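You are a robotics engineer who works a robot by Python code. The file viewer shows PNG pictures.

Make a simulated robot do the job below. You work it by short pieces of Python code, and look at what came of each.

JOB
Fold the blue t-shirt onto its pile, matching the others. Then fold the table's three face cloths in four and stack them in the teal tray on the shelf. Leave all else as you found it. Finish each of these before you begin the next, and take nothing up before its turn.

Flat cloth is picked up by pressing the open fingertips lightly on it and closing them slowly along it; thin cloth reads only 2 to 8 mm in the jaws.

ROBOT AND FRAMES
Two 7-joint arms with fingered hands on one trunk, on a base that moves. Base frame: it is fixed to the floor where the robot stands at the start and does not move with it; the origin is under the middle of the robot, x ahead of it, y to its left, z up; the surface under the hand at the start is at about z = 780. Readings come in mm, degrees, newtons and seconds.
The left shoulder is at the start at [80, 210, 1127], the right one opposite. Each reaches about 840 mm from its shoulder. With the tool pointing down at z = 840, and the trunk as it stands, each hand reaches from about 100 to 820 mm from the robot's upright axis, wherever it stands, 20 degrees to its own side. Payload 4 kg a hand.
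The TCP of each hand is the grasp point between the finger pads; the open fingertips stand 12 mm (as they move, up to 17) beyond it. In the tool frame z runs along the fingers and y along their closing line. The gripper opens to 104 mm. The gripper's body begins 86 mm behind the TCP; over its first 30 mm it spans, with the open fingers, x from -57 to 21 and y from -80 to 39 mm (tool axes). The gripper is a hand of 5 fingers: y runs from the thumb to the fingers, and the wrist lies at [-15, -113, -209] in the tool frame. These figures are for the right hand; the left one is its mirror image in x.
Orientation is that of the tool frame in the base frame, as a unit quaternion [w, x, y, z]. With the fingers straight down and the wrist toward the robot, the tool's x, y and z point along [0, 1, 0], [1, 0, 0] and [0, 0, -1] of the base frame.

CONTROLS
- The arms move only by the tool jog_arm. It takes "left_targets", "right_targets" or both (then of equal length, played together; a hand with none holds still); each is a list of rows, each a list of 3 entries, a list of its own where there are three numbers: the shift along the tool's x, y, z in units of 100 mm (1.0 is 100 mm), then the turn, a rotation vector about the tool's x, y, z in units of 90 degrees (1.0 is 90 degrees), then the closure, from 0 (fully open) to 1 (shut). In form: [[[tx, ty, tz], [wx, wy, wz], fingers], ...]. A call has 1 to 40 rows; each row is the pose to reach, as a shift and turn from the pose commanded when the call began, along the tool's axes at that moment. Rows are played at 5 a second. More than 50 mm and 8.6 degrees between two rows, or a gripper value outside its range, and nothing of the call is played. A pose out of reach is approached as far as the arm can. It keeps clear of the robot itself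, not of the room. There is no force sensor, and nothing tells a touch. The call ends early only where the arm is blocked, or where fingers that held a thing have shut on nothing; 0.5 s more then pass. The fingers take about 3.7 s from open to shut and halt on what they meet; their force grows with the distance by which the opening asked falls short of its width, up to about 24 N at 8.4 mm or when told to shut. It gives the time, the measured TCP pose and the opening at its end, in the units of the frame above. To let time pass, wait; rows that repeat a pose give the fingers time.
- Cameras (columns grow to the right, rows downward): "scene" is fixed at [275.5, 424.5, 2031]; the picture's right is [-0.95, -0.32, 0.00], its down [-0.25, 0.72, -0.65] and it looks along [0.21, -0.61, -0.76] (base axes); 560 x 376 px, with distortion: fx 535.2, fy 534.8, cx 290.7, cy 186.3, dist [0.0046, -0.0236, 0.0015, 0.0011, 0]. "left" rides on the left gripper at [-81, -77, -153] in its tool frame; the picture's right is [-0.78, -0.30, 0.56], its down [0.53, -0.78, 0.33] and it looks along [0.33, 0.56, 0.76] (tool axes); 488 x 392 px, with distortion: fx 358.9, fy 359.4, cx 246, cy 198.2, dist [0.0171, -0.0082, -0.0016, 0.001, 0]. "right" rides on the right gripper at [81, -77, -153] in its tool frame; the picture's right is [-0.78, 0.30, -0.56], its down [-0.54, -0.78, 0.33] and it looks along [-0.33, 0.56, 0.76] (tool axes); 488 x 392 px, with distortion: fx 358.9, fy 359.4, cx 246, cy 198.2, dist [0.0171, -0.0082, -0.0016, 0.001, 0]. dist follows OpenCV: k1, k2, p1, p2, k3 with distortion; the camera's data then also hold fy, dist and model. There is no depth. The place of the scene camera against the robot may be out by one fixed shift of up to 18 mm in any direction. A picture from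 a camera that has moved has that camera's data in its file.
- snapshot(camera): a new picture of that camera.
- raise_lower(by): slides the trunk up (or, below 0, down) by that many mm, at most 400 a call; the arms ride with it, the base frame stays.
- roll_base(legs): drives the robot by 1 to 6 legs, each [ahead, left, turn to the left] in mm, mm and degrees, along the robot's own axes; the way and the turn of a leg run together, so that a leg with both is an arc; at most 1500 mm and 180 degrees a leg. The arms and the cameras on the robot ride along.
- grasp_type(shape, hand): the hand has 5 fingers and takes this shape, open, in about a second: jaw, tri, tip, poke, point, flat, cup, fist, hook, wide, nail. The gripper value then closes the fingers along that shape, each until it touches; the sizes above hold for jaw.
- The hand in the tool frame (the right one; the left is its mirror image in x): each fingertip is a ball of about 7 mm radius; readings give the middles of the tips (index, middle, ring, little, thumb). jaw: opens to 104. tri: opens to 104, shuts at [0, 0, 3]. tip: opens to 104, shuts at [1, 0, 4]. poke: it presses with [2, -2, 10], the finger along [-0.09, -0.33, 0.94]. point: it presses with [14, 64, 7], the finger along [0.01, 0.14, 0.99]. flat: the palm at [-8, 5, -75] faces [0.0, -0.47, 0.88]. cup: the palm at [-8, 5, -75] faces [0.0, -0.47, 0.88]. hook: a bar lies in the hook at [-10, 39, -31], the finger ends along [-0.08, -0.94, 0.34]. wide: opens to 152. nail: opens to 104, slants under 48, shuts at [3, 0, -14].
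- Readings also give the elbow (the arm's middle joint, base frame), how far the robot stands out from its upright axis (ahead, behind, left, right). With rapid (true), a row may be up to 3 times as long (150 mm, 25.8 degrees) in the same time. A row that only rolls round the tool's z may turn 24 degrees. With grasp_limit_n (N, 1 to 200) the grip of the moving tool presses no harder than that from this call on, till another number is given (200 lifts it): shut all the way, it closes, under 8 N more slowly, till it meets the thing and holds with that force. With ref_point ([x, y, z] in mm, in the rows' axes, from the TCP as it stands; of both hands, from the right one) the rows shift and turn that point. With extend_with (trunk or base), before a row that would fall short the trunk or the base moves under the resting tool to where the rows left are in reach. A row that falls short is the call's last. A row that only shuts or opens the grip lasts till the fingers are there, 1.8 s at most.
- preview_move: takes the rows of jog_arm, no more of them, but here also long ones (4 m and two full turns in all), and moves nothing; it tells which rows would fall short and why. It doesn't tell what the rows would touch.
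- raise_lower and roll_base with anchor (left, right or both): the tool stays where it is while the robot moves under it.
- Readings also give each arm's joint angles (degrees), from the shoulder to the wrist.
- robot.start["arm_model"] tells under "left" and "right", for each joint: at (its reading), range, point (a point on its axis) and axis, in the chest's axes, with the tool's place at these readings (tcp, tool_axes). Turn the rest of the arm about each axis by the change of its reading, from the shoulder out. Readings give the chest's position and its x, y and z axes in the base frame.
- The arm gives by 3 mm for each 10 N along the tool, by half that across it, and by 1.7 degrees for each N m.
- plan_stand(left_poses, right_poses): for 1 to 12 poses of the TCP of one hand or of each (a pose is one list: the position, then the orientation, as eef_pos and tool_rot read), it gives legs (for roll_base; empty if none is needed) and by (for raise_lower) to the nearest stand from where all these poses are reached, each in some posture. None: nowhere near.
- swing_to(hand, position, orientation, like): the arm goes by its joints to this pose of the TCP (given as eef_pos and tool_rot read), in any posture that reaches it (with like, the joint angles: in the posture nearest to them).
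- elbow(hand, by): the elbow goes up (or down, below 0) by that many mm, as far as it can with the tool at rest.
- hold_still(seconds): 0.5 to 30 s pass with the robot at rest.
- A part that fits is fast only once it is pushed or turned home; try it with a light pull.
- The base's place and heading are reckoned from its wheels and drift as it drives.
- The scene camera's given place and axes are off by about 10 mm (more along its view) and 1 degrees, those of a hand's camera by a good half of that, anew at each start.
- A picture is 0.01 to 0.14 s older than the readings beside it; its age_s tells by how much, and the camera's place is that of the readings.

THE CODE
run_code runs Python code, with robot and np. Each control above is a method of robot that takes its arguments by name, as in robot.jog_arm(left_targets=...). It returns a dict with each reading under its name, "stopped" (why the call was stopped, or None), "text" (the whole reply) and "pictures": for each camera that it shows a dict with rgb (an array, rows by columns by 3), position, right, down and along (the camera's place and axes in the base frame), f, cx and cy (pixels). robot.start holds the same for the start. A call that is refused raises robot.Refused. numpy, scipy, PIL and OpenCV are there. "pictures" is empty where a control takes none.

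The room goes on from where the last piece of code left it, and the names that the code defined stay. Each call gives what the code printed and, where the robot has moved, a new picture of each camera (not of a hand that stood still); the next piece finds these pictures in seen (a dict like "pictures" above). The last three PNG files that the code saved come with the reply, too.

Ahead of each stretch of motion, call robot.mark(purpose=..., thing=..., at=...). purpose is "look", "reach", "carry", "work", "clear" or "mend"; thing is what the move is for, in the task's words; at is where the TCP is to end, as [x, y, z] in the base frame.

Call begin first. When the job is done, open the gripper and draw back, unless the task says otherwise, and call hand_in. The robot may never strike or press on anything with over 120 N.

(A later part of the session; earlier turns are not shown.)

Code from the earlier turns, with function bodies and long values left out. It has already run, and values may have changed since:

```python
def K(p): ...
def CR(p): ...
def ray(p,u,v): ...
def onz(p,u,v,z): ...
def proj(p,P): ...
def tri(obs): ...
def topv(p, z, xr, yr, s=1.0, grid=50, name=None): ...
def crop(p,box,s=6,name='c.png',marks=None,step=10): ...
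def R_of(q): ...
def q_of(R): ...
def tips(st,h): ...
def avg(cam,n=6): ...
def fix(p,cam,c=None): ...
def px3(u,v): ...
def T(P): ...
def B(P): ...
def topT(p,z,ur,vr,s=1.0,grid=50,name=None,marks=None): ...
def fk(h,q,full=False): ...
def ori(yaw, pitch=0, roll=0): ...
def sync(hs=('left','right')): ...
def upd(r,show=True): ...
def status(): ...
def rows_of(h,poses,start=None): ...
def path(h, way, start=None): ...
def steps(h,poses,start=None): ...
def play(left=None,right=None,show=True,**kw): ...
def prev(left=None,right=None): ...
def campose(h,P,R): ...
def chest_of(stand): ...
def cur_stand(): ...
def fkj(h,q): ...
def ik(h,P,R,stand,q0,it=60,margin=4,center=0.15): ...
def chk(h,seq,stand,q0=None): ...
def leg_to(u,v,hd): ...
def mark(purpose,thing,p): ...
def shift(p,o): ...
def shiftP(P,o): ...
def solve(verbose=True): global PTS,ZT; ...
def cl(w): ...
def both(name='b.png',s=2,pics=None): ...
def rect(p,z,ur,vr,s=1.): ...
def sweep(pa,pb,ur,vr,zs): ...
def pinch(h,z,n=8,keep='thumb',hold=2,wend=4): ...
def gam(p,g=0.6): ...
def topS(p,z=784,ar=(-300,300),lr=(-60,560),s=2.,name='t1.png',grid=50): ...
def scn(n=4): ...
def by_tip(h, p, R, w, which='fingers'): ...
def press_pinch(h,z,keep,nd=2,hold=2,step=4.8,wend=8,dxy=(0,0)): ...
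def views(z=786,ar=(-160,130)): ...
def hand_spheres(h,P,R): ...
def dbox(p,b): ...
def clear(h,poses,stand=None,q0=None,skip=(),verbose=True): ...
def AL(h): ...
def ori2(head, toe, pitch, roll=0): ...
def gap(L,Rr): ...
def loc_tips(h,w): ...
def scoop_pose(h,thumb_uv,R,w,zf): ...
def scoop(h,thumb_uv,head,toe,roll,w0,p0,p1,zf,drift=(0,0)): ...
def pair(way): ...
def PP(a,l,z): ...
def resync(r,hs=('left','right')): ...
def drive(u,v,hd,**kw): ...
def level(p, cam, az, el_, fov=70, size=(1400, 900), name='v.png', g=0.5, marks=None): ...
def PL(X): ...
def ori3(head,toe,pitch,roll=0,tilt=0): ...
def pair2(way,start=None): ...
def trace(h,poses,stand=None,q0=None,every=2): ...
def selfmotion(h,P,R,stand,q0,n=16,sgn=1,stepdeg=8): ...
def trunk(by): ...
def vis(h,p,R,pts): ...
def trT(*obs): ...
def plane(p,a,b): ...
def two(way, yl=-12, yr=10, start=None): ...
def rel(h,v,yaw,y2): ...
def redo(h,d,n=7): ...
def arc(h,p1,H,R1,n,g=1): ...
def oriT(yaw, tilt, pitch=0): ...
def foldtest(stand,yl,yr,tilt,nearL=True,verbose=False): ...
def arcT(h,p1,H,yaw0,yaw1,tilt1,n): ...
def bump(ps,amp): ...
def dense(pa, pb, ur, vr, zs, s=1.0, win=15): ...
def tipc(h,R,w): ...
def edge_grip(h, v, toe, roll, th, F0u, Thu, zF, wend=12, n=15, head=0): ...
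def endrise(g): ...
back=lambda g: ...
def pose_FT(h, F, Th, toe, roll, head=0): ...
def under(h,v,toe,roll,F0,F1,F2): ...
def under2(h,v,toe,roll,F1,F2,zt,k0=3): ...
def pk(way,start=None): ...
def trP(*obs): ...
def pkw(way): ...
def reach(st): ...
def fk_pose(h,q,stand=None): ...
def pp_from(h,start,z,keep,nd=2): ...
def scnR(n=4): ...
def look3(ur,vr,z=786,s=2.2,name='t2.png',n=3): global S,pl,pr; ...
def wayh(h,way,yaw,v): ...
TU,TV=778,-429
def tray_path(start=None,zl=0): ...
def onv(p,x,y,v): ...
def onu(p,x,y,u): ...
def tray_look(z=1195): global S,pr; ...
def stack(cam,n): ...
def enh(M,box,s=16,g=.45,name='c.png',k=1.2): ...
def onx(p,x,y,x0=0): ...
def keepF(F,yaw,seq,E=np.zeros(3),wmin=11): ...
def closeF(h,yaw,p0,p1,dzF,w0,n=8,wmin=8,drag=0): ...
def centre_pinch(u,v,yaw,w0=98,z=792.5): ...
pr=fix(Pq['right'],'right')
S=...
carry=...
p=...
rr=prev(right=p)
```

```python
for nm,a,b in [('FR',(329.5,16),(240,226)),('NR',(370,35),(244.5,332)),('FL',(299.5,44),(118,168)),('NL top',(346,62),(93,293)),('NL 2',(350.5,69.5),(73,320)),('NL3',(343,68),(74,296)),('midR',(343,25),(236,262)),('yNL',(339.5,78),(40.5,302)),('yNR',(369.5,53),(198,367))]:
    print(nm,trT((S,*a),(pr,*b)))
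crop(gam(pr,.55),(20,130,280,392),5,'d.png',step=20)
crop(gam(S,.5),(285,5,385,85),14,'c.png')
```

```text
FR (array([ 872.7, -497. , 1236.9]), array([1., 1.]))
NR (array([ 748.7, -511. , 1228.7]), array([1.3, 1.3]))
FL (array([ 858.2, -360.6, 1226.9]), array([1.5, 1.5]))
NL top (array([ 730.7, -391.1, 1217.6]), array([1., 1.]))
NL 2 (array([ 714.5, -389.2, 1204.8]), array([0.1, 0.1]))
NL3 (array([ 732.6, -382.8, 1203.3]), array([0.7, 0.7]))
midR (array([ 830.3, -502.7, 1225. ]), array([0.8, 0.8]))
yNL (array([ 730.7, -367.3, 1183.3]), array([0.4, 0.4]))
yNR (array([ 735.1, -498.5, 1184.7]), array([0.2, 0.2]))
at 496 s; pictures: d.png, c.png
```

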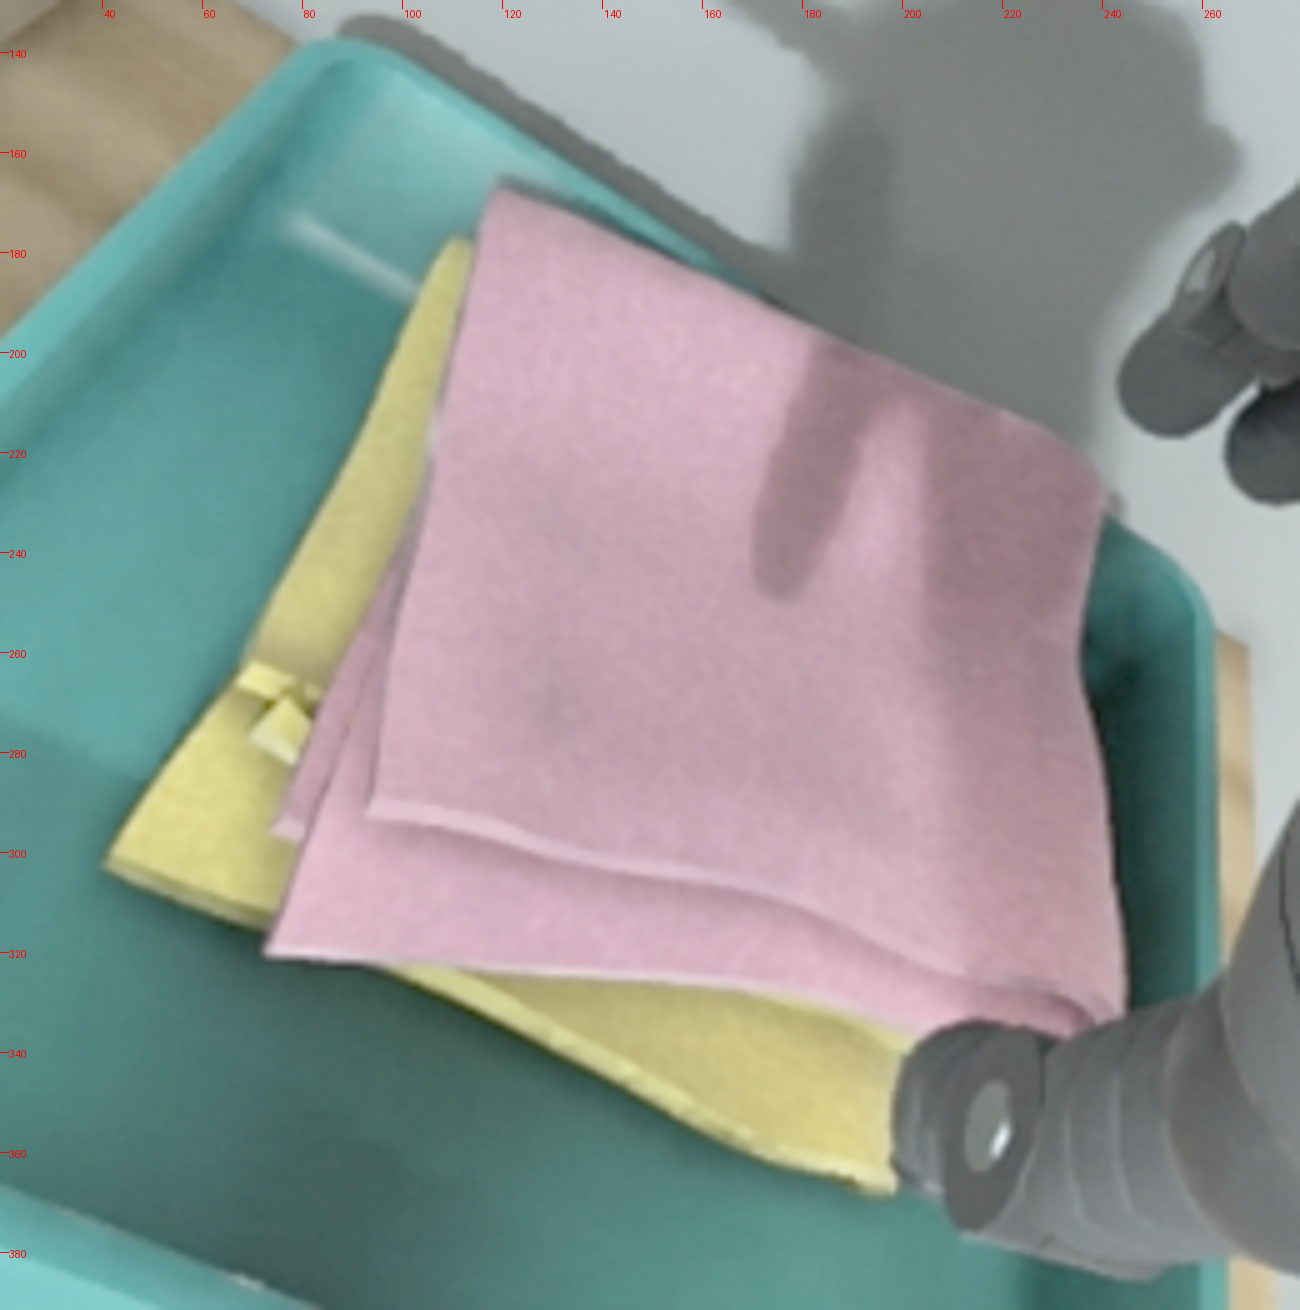

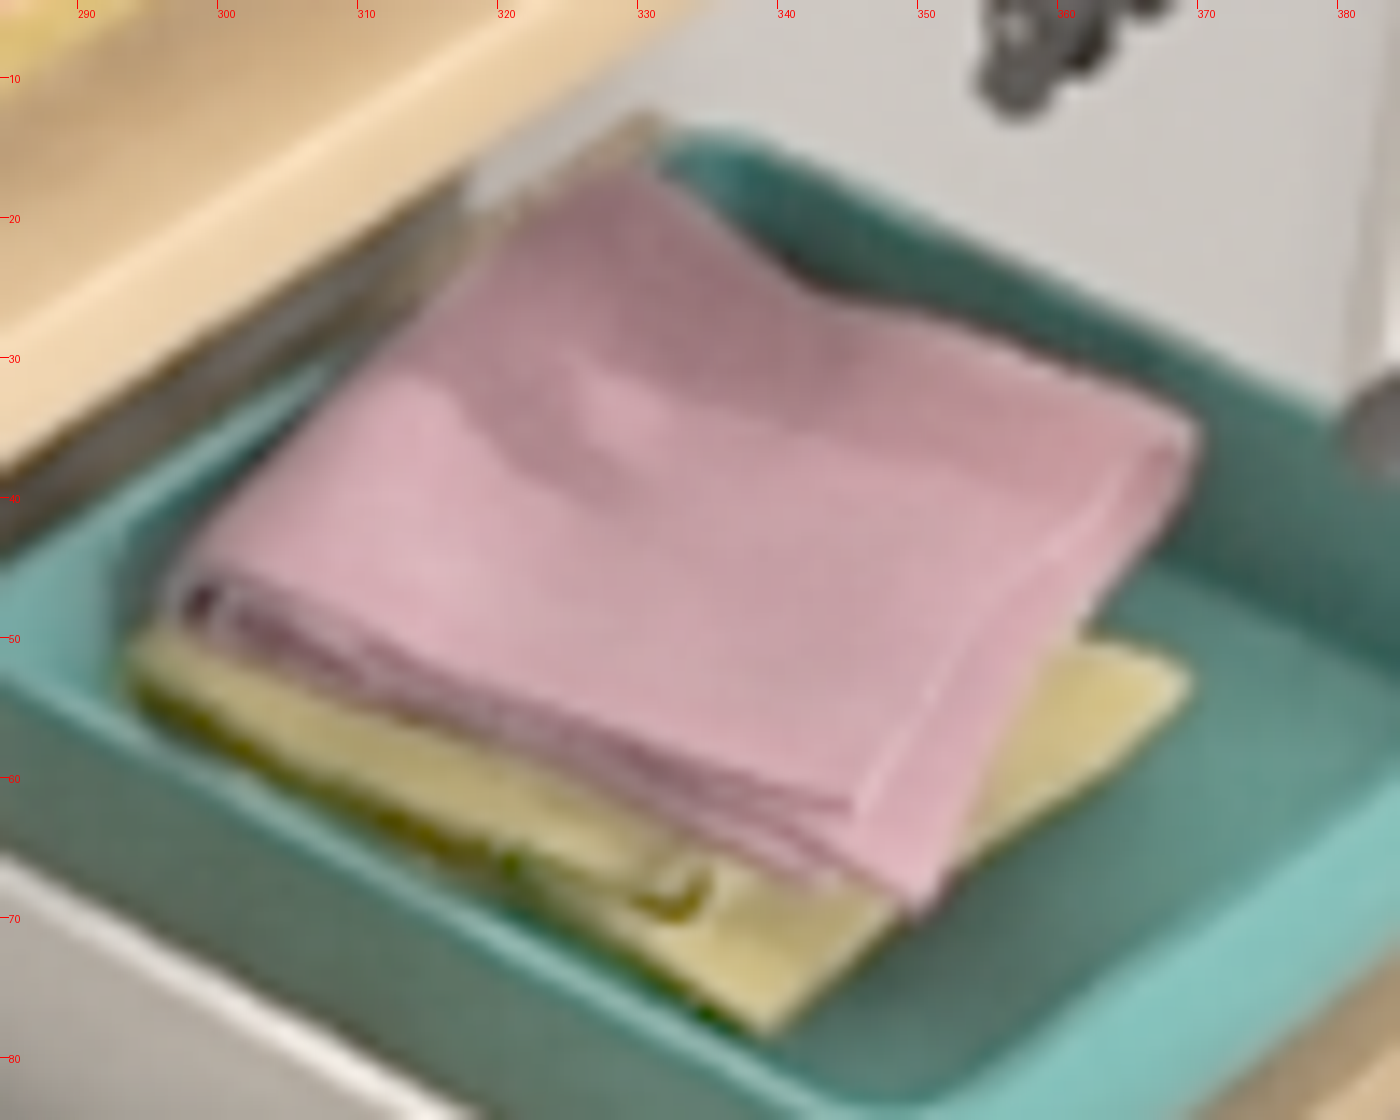

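```python
S=scnR(16)
topT(gam(S,1.0),786,(640,940),(-660,-340),s=3.5,name='t2.png')
crop(gam(S,1.2),(290,110,395,190),13,'c.png')
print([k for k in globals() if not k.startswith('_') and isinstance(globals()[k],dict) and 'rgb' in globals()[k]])
```

```text
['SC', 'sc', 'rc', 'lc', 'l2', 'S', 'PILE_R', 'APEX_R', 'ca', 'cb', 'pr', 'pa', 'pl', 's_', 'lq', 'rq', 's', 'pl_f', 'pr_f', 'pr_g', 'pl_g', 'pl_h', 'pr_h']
at 496 s; pictures: t2.png, c.png
```

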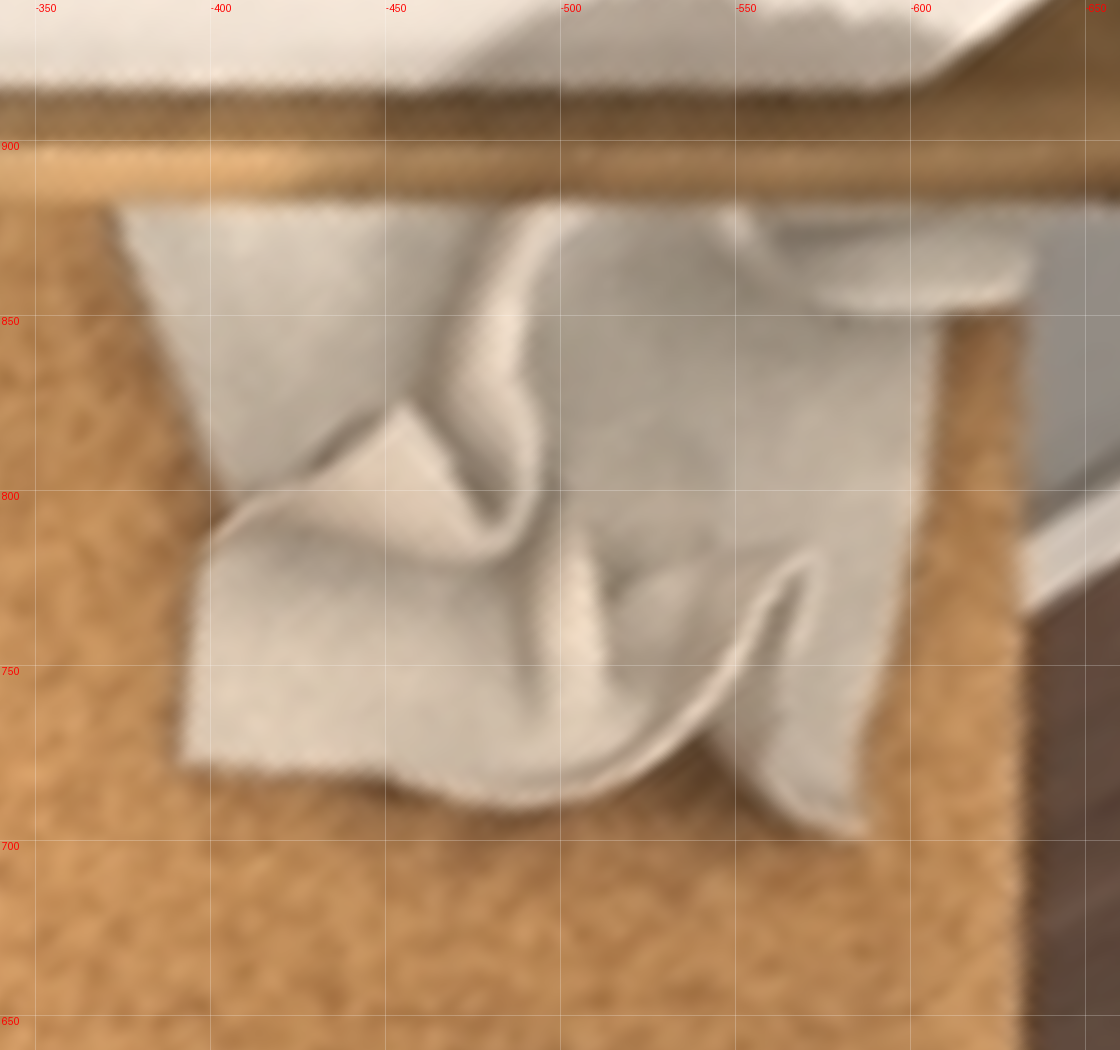

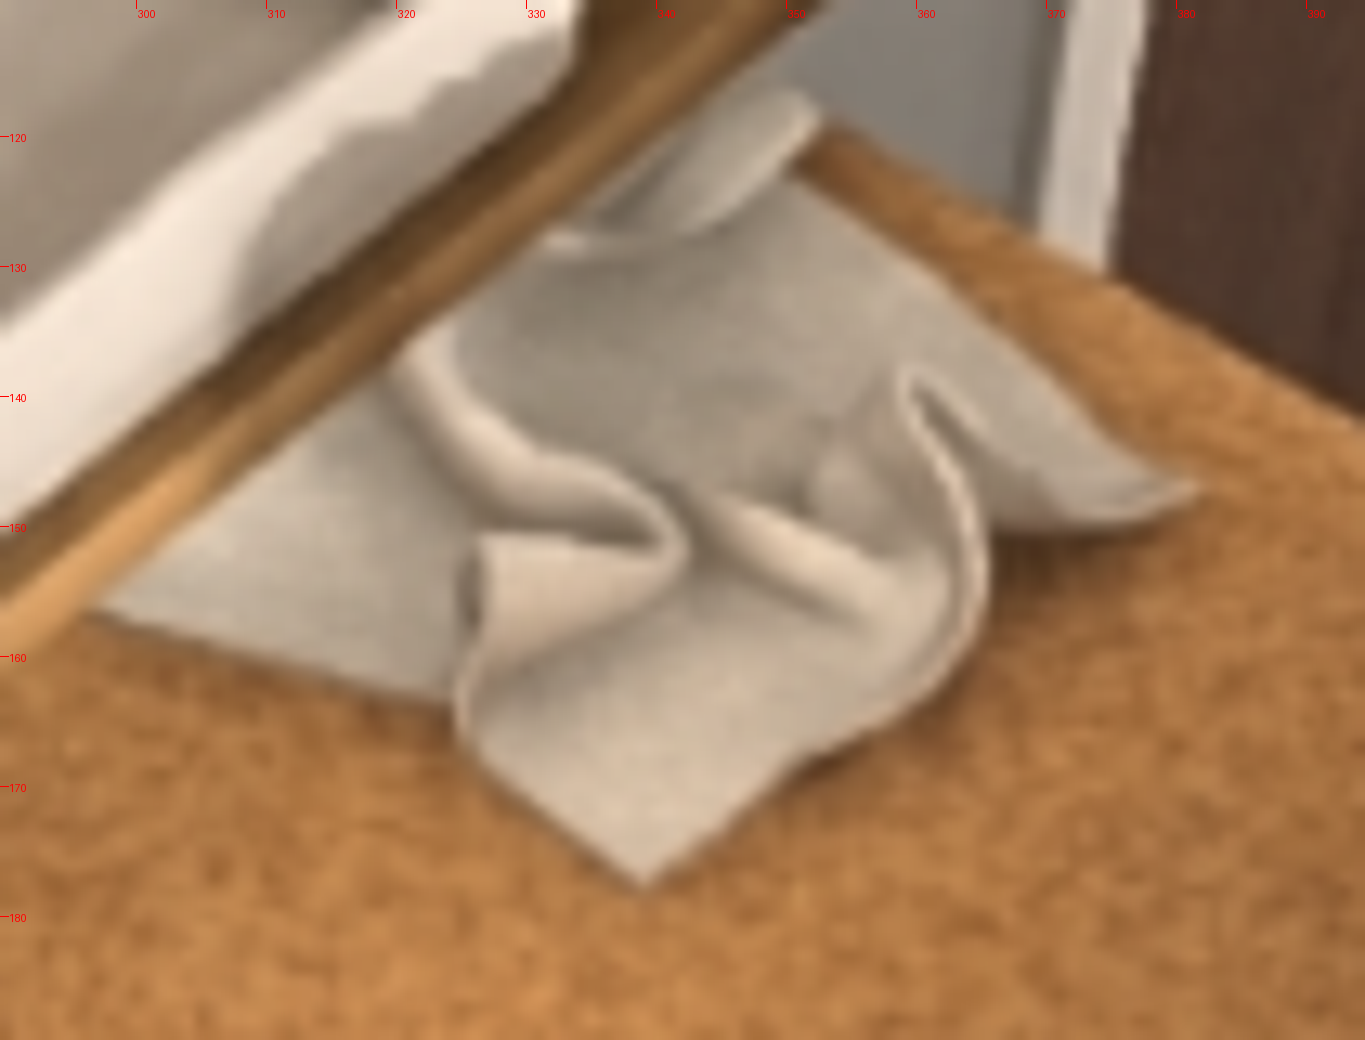

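```python
YL,YR=-29,9
R_=path('right',[(4,[580,-455,1300],ori(1,22),cl(62)),(7,[470,-540,1090],ori(5,14),cl(50)),(6,[560,-570,925],ori(YR,6),cl(42)),(5,[700,-573,845],ori(YR,2),cl(40))])
L=path('left',[(7,[470,-15,905],ori(-24,4),cl(44)),(9,[580,-250,900],ori(-27,4),cl(42)),(6,[716,-398,845],ori(YL,2),cl(40))])
print(steps('left',L),steps('right',R_),gap(L,R_))
clear('left',L); clear('right',R_)
Lx=L+path('left',[(3,[737,-410,792],ori(YL,2),cl(40))],start=L[-1]); Rx=R_+path('right',[(3,[725,-572,792],ori(YR,2),cl(40))],start=R_[-1])
print(gap(Lx,Rx)); clear('left',Lx)
rr=prev(Lx,Rx)
```

```text
(np.float64(46.2), np.float64(0.5)) (np.float64(42.9), np.float64(1.5)) (15, 21, 10, 10)
left ik err 0.1 {'shelf': (42, 20, 9)} q [ -7.  68. -63.  40.  45. -51.  16.]
right ik err 0.2 {'shelf': (55, 21, 9), 'upper': (24, 0, 6)} q [ 44.  64. -76.  67.  54. -54.  12.]
(3, 24, 10, 10)
left ik err 0.2 {'shelf': (42, 20, 9), 'table': (23, 24, 0)} q [-17.  69. -58.  17.  50. -40.   6.]
every row is in reach
left fingertips at the last pose, as now bent (base frame): [[542.0, -685.0, 790.0], [555.0, -674.0, 790.0], [569.0, -664.0, 794.0], [581.0, -656.0, 806.0], [510.0, -636.0, 788.0]]
right fingertips at the last pose, as now bent (base frame): [[494.0, -808.0, 792.0], [491.0, -825.0, 792.0], [487.0, -841.0, 796.0], [484.0, -857.0, 809.0], [411.0, -795.0, 789.0]]
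at 496 s; pictures: scene
```

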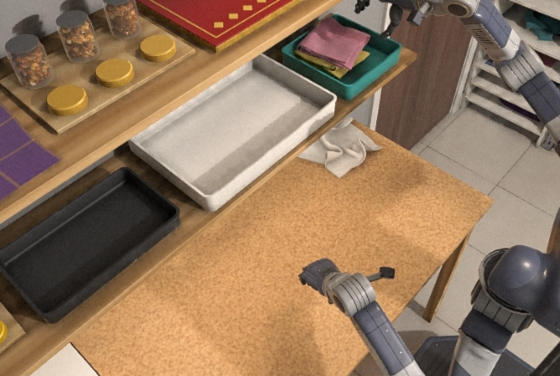

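```python
YL,YR=-29,12
R_=path('right',[(4,[580,-455,1300],ori(1,22),cl(62)),(7,[470,-540,1090],ori(6,14),cl(50)),(6,[560,-570,925],ori(YR,6),cl(42)),(5,[698,-575,845],ori(YR,2),cl(40))])
L=path('left',[(3,[470,-15,905],ori(-24,4),cl(44)),(12,[580,-250,900],ori(-27,4),cl(42)),(7,[714,-396,845],ori(YL,2),cl(40))])
print(steps('left',L),steps('right',R_),gap(L,R_))
mark('reach','white face cloth',[725,-572,792])
play(L,R_)
look3((640,900),(-660,-340),z=785,s=2.7)
```

```text
(np.float64(39.2), np.float64(0.4)) (np.float64(42.9), np.float64(1.7)) (25, 21, 10, 10)
t 501.2 stopped None base [  49. -307.] -0.4 chest z 1163.2
  left [ 716.8 -391.8  845.3] err [2.8 4.2 0.3] 0.4 w 39.1 tip z [835.7 834.6 839.2 851.1 835. ] elbow [ 405. -104. 1042.]
  right [ 698.  -573.9  846.3] err [0.  1.1 1.3] 0.6 w 40.9 tip z [836.8 836.  840.4 852.4 835.2] elbow [ 299. -722. 1025.]
at 501 s; pictures: scene, right, left, t2.png, b.png
```

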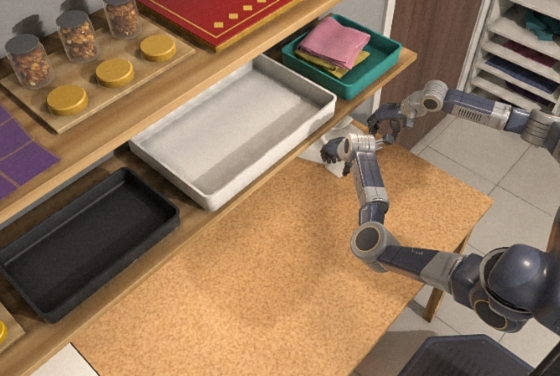

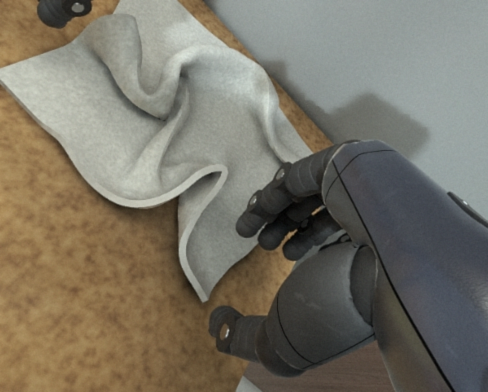

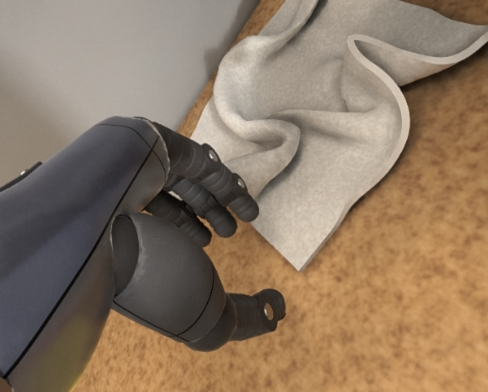

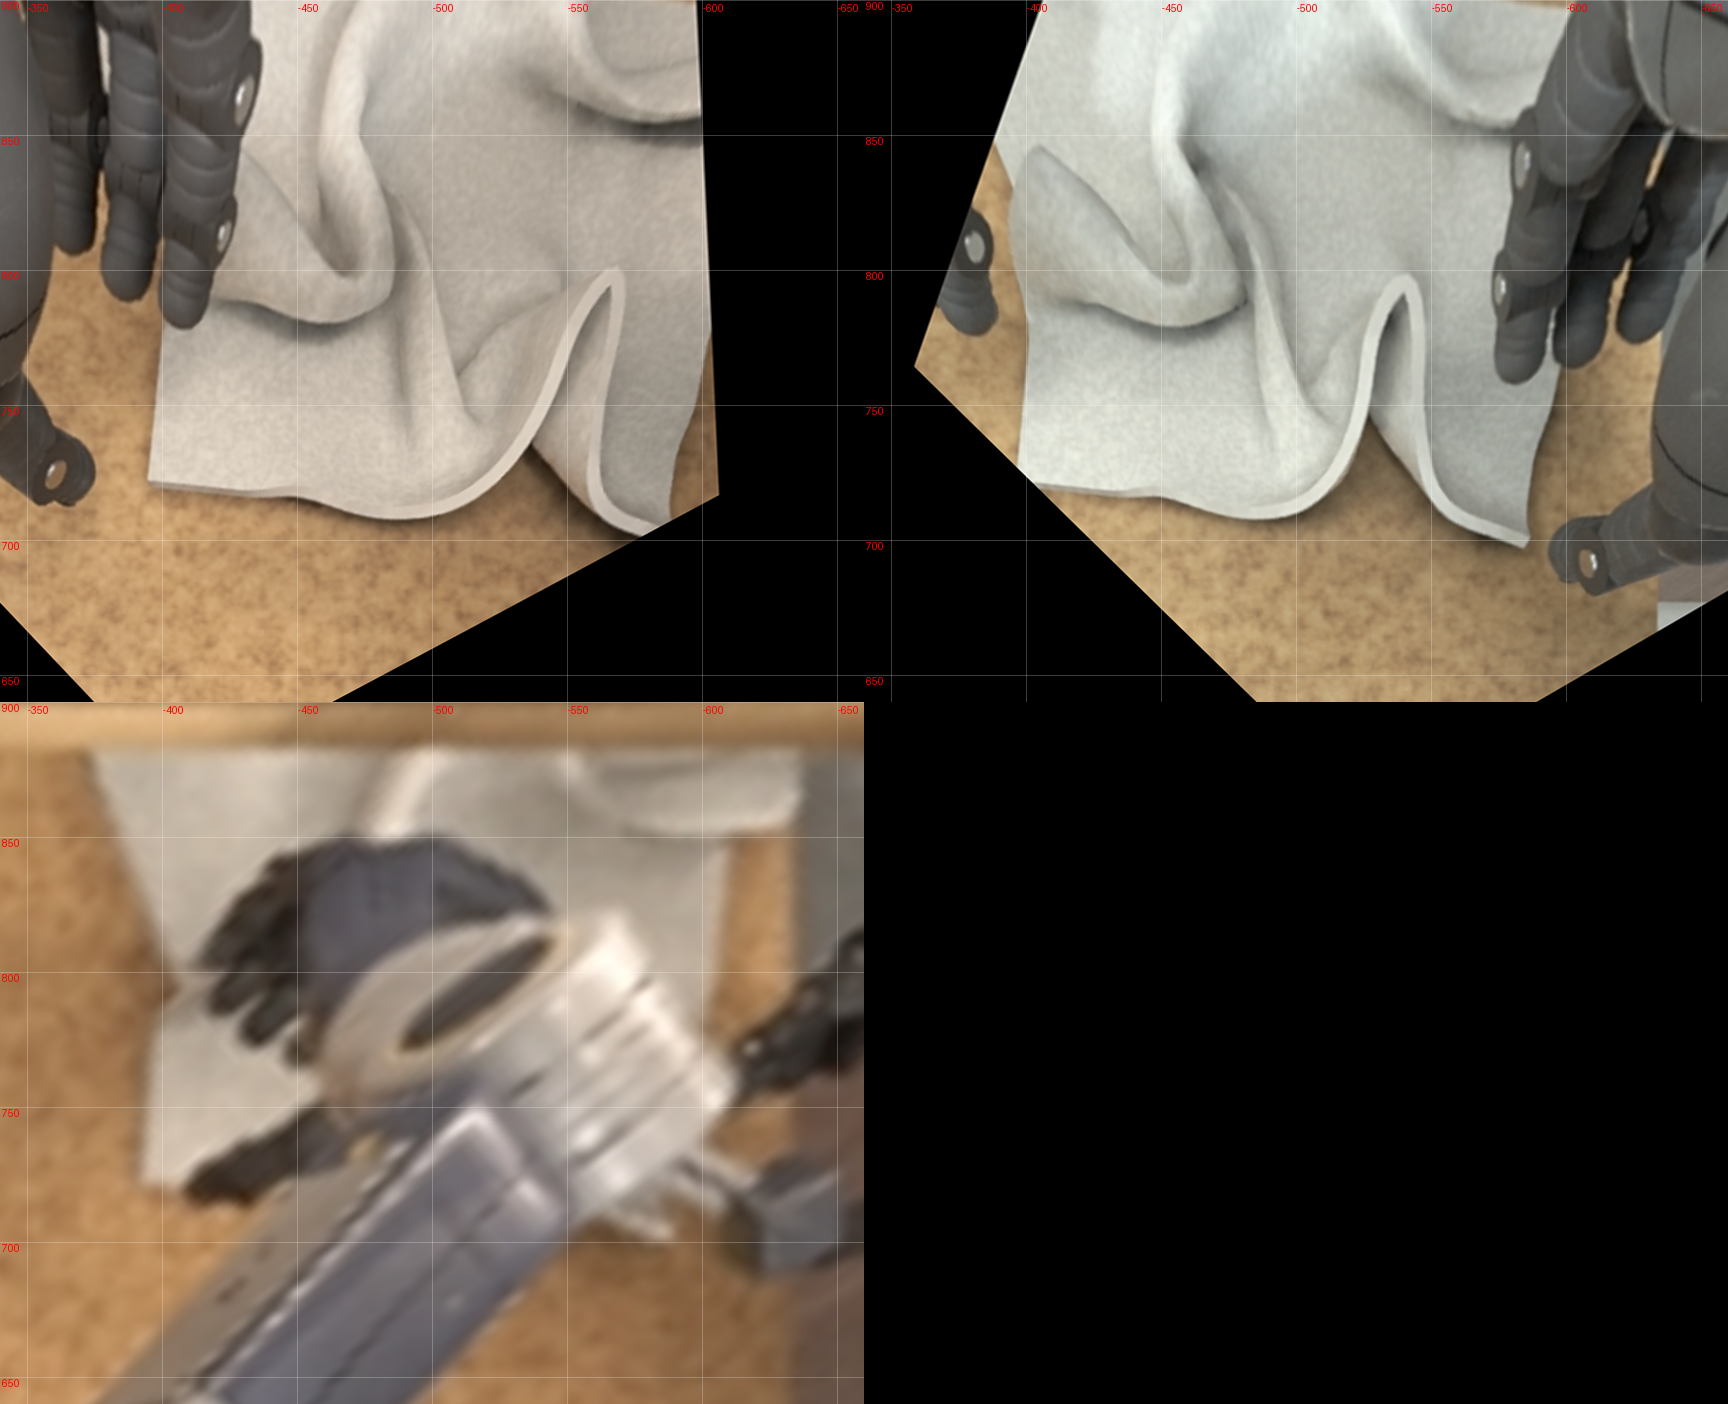

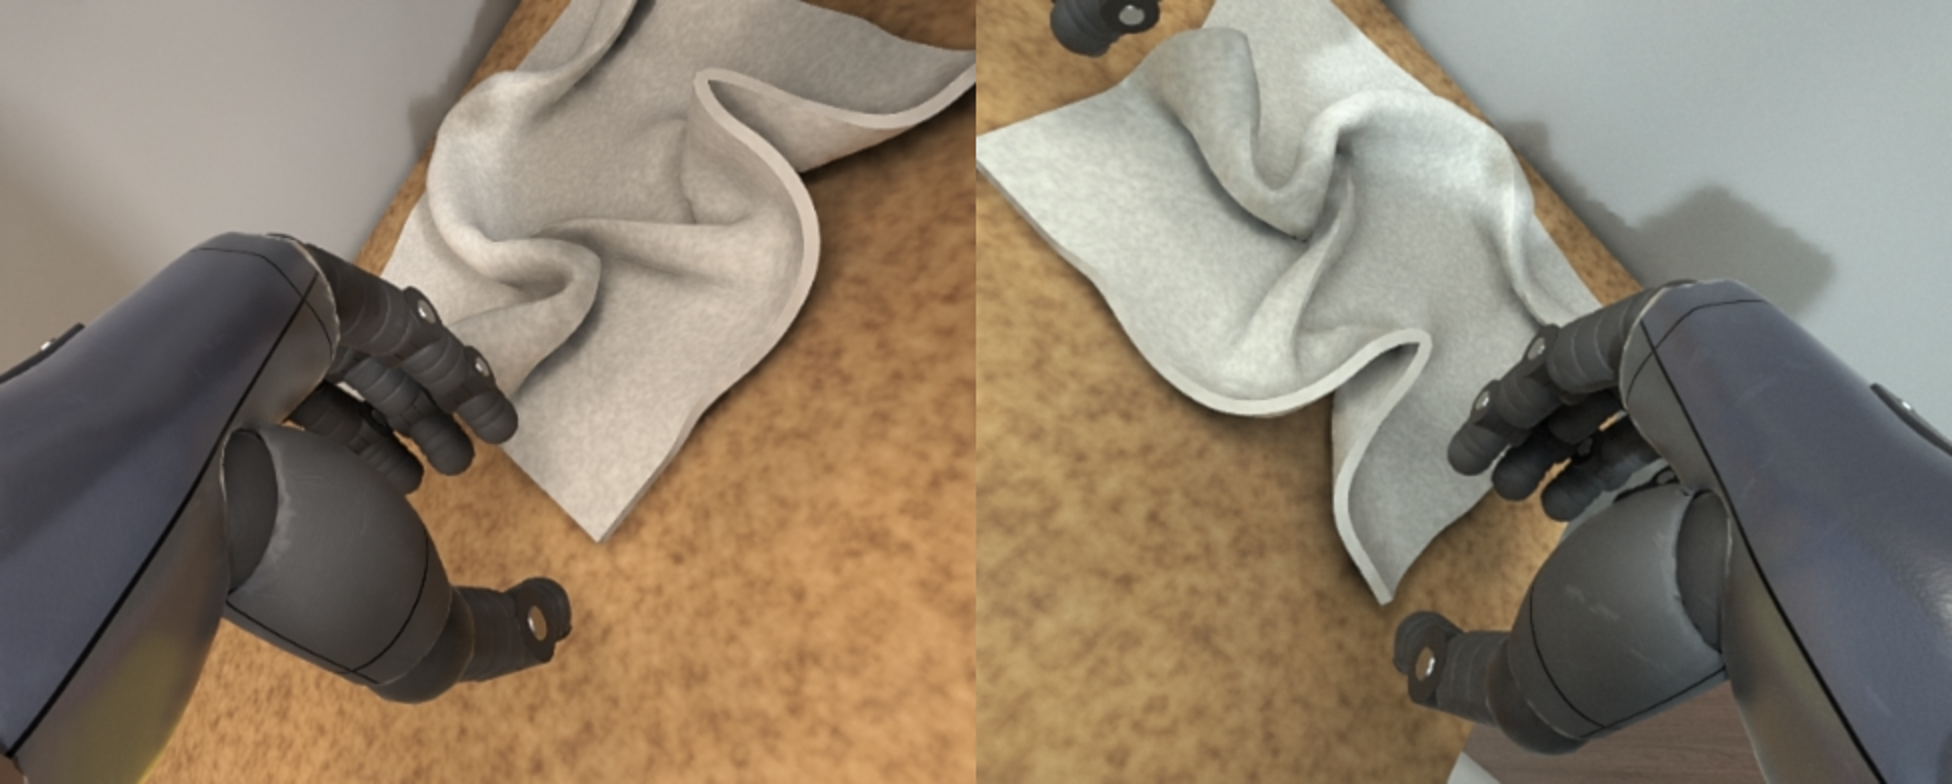

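```python
YL,YR=-29,14
L=path('left',[(4,[733,-417,803],ori(YL,2),cl(38))]); R_=path('right',[(4,[718,-573,803],ori(YR,2),cl(38))])
L=L+pp_from('left',L[-1],791.5,'mid'); R_=R_+pp_from('right',R_[-1],791,'mid')
print(steps('left',L),steps('right',R_),gap(L,R_))
rr=prev(L,R_)
if 'every row' in rr['text'] and gap(L,R_)[0]>=3:
    play(L,R_)
    look3((640,900),(-660,-340),z=785,s=2.7)
```

```text
(np.float64(17.4), np.float64(0.0)) (np.float64(16.0), np.float64(0.5)) (6, 3, 10, 10)
every row is in reach
left fingertips at the last pose, as now bent (base frame): [[534.0, -688.0, 789.0], [547.0, -677.0, 789.0], [560.0, -668.0, 793.0], [574.0, -659.0, 805.0], [504.0, -642.0, 788.0]]
right fingertips at the last pose, as now bent (base frame): [[473.0, -801.0, 790.0], [472.0, -818.0, 790.0], [469.0, -834.0, 794.0], [468.0, -850.0, 806.0], [418.0, -799.0, 788.0]]
t 505.3 stopped None base [  49. -307.] -0.4 chest z 1163.3
  left [ 737.  -414.   793.8] err [4.  3.  2.3] 0.6 w 6.0 tip z [783.3 784.2 787.2 799.3 787.8] elbow [ 398. -160. 1044.]
  right [ 718.9 -571.6  794.1] err [0.9 1.4 3.1] 0.5 w 7.2 tip z [782.6 784.8 785.7 798.4 787.3] elbow [ 313. -698. 1010.]
at 505 s; pictures: scene, right, left, t2.png, b.png
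```

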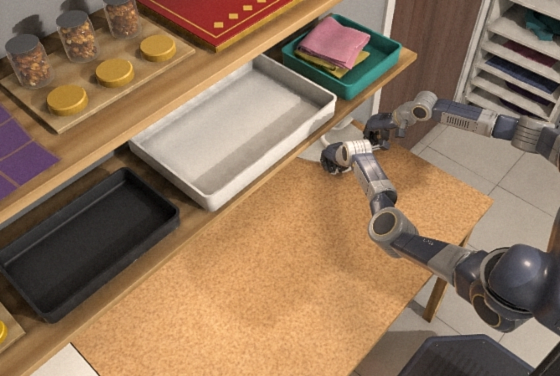

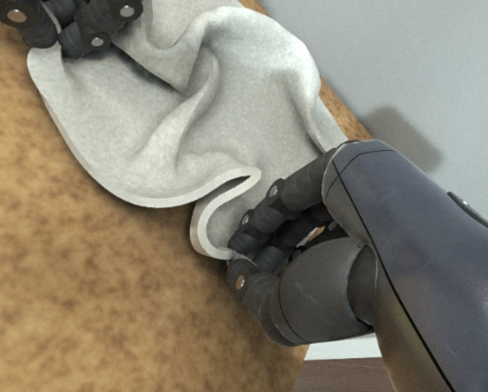

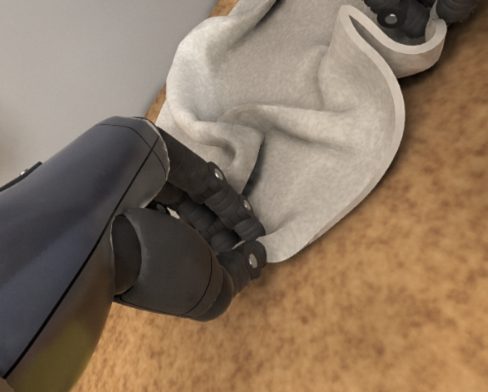

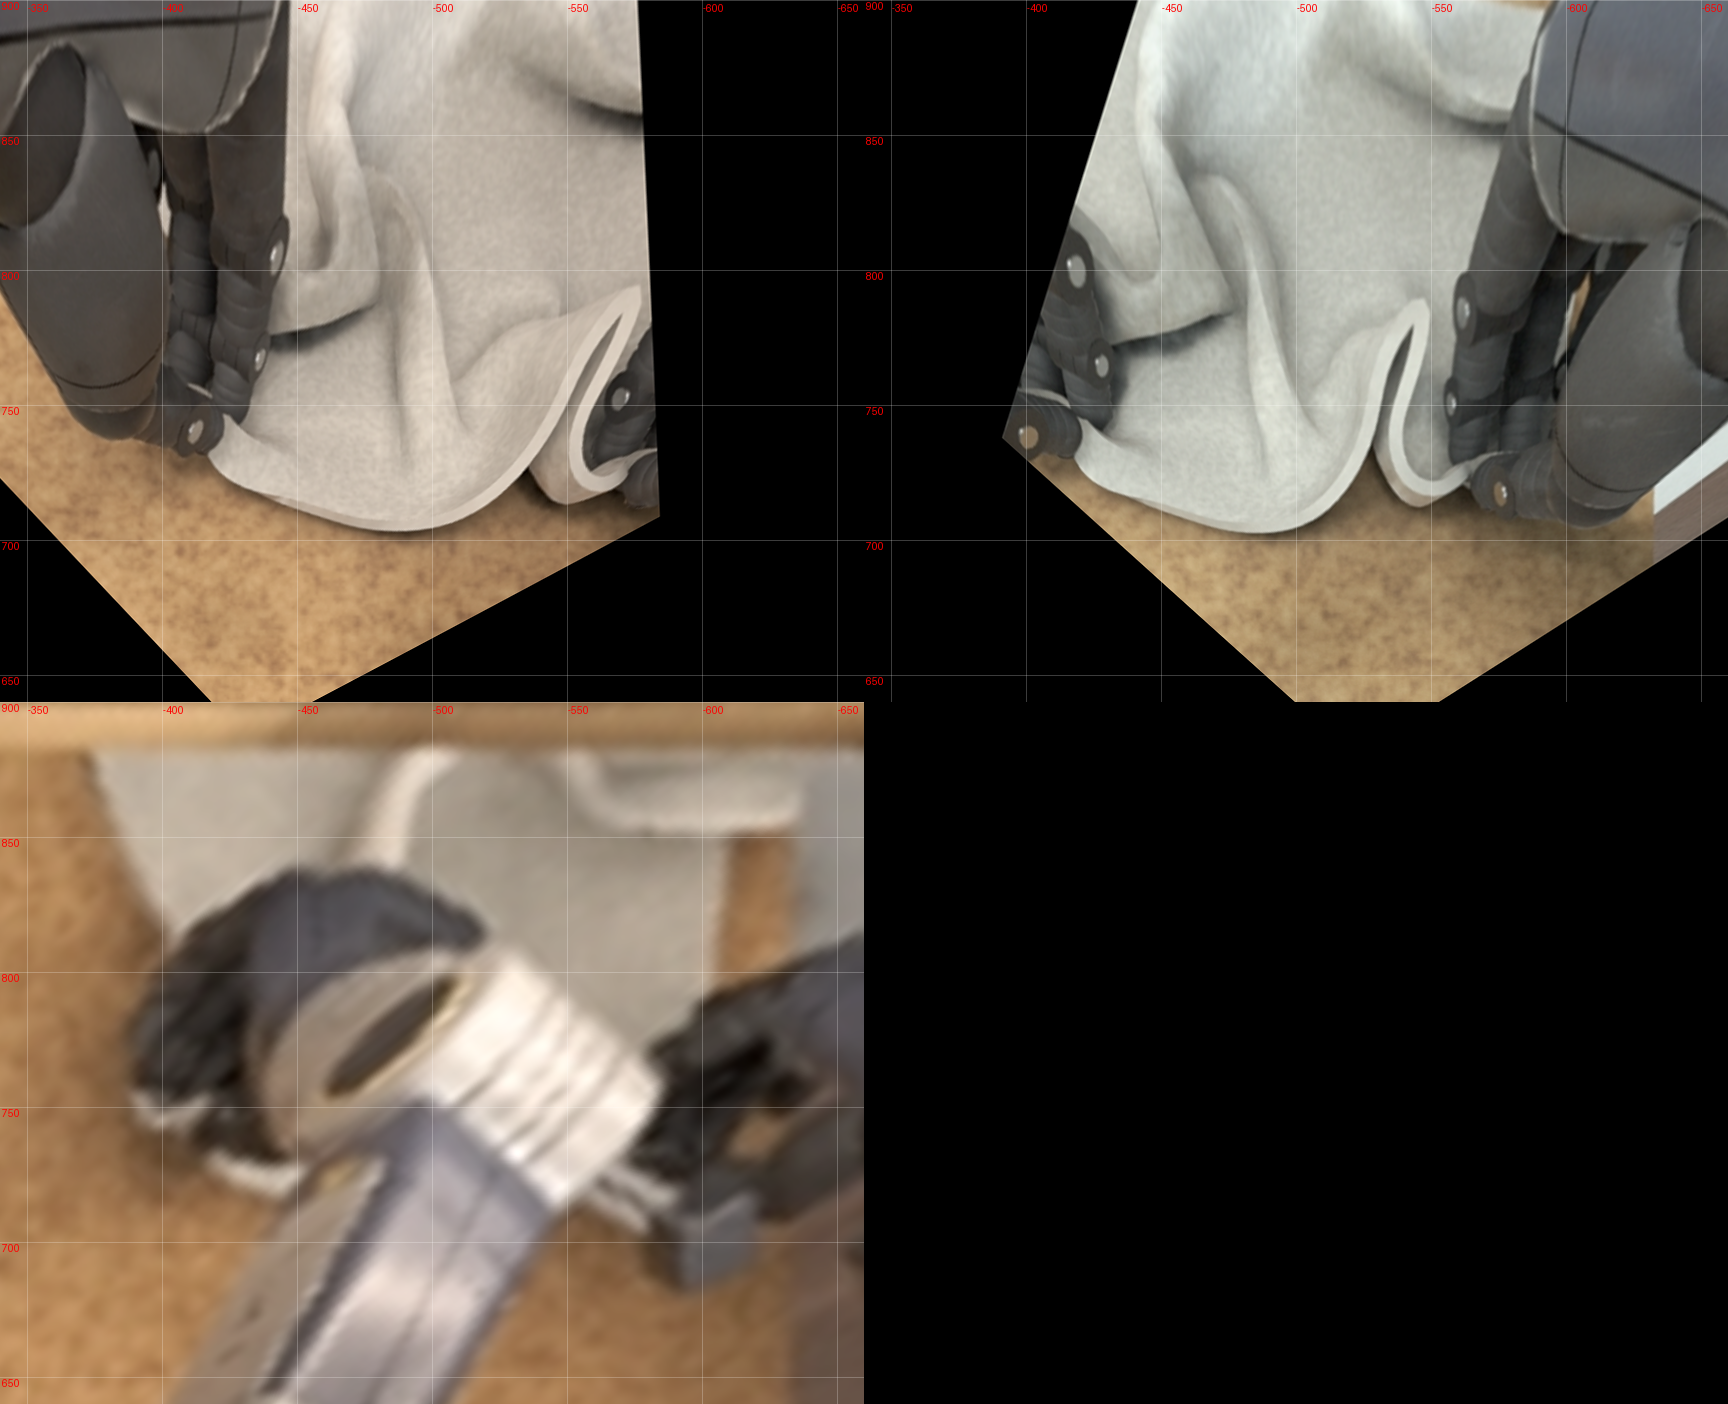

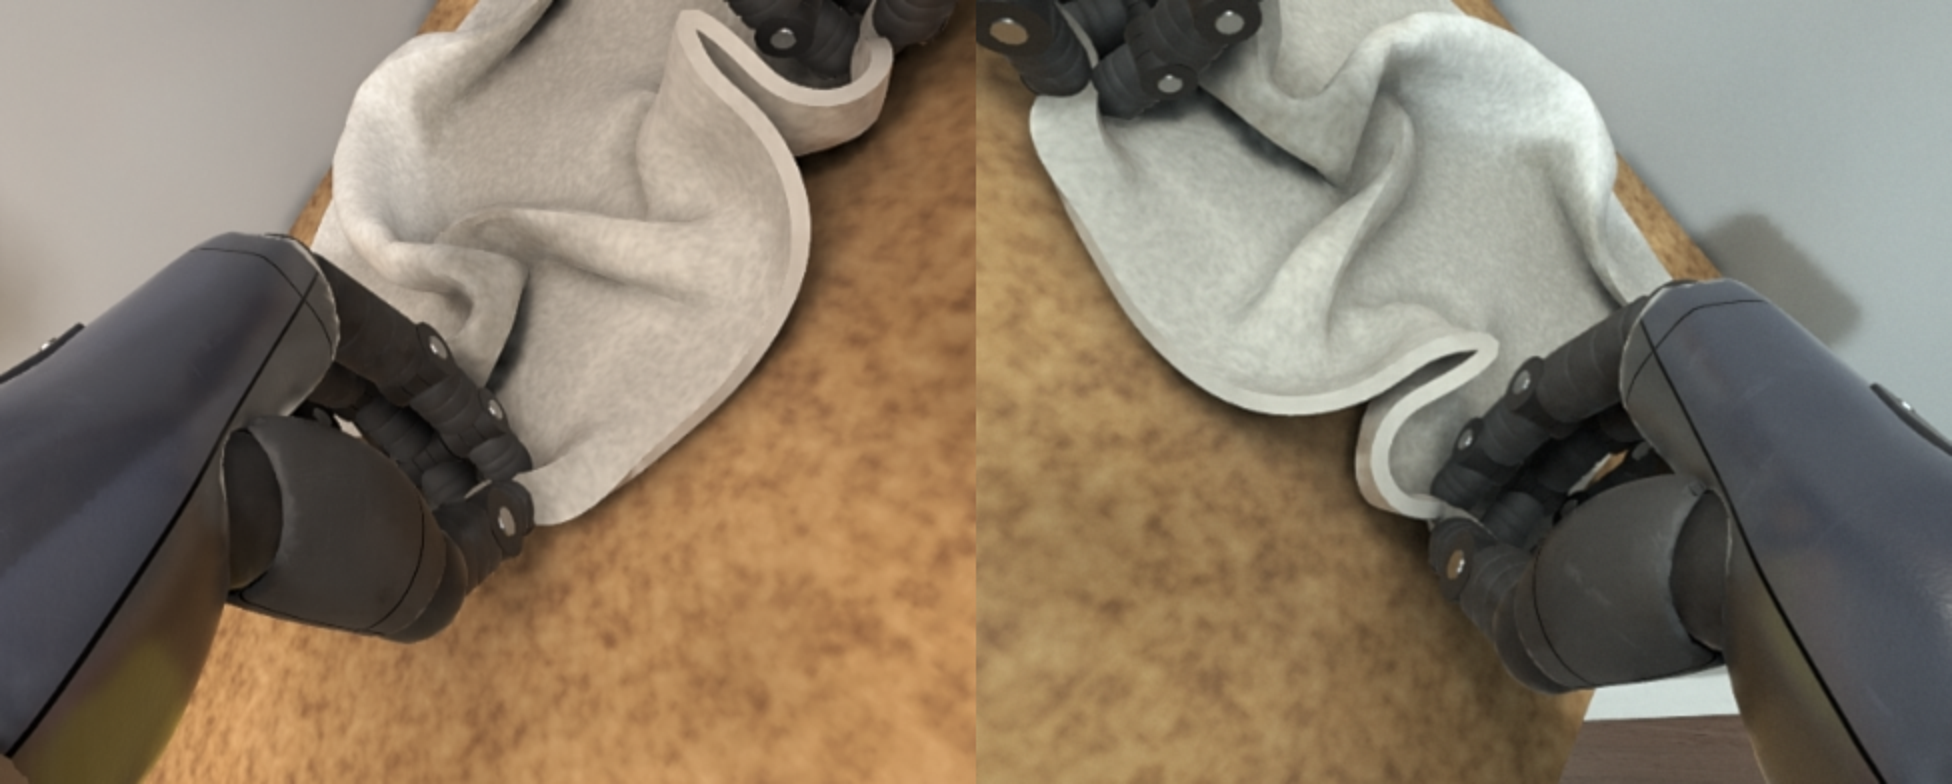

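```python
mark('work','white face cloth',[490,-207,1075])
L=path('left',[(3,[715,-400,825],ori(-28,3),1),(5,[620,-315,900],ori(-24,5),1)])
R_=path('right',[(3,[705,-572,825],ori(13,3),1),(5,[618,-535,900],ori(12,5),1)])
print(steps('left',L),steps('right',R_),gap(L,R_)); clear('left',L); clear('right',R_)
rr=prev(L,R_)
if 'every row' in rr['text']:
    play(L,R_)
    look3((560,900),(-660,-240),z=785,s=2.0)
```

```text
(np.float64(39.8), np.float64(0.9)) (np.float64(32.7), np.float64(0.5)) (7, 0, 10, 10)
left ik err 0.1 {'shelf': (54, 4, 9), 'table': (28, 0, 0)} q [ 19.  58. -68.  86.  33. -71.  33.]
right ik err 0.0 {'table': (28, 0, 0)} q [ 54.  57. -72.  95.  44. -68.  19.]
every row is in reach
left fingertips at the last pose, as now bent (base frame): [[461.0, -538.0, 897.0], [469.0, -524.0, 898.0], [478.0, -511.0, 900.0], [490.0, -500.0, 912.0], [454.0, -526.0, 901.0]]
right fingertips at the last pose, as now bent (base frame): [[381.0, -727.0, 897.0], [373.0, -743.0, 899.0], [368.0, -757.0, 901.0], [364.0, -773.0, 914.0], [364.0, -728.0, 901.0]]
t 508.1 stopped None base [  49. -307.] -0.4 chest z 1162.5
  left [ 621.7 -311.5  900.1] err [1.7 3.5 0.1] 0.5 w 0.6 tip z [890.1 890.5 893.4 905.9 893.3] elbow [ 366.    7. 1010.]
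  right [ 617.7 -534.3  901. ] err [-0.3  0.7  1. ] 0.4 w 0.0 tip z [890.6 888.5 893.8 906.2 894.4] elbow [ 255. -747. 1015.]
at 508 s; pictures: scene, right, left, t2.png, b.png
```

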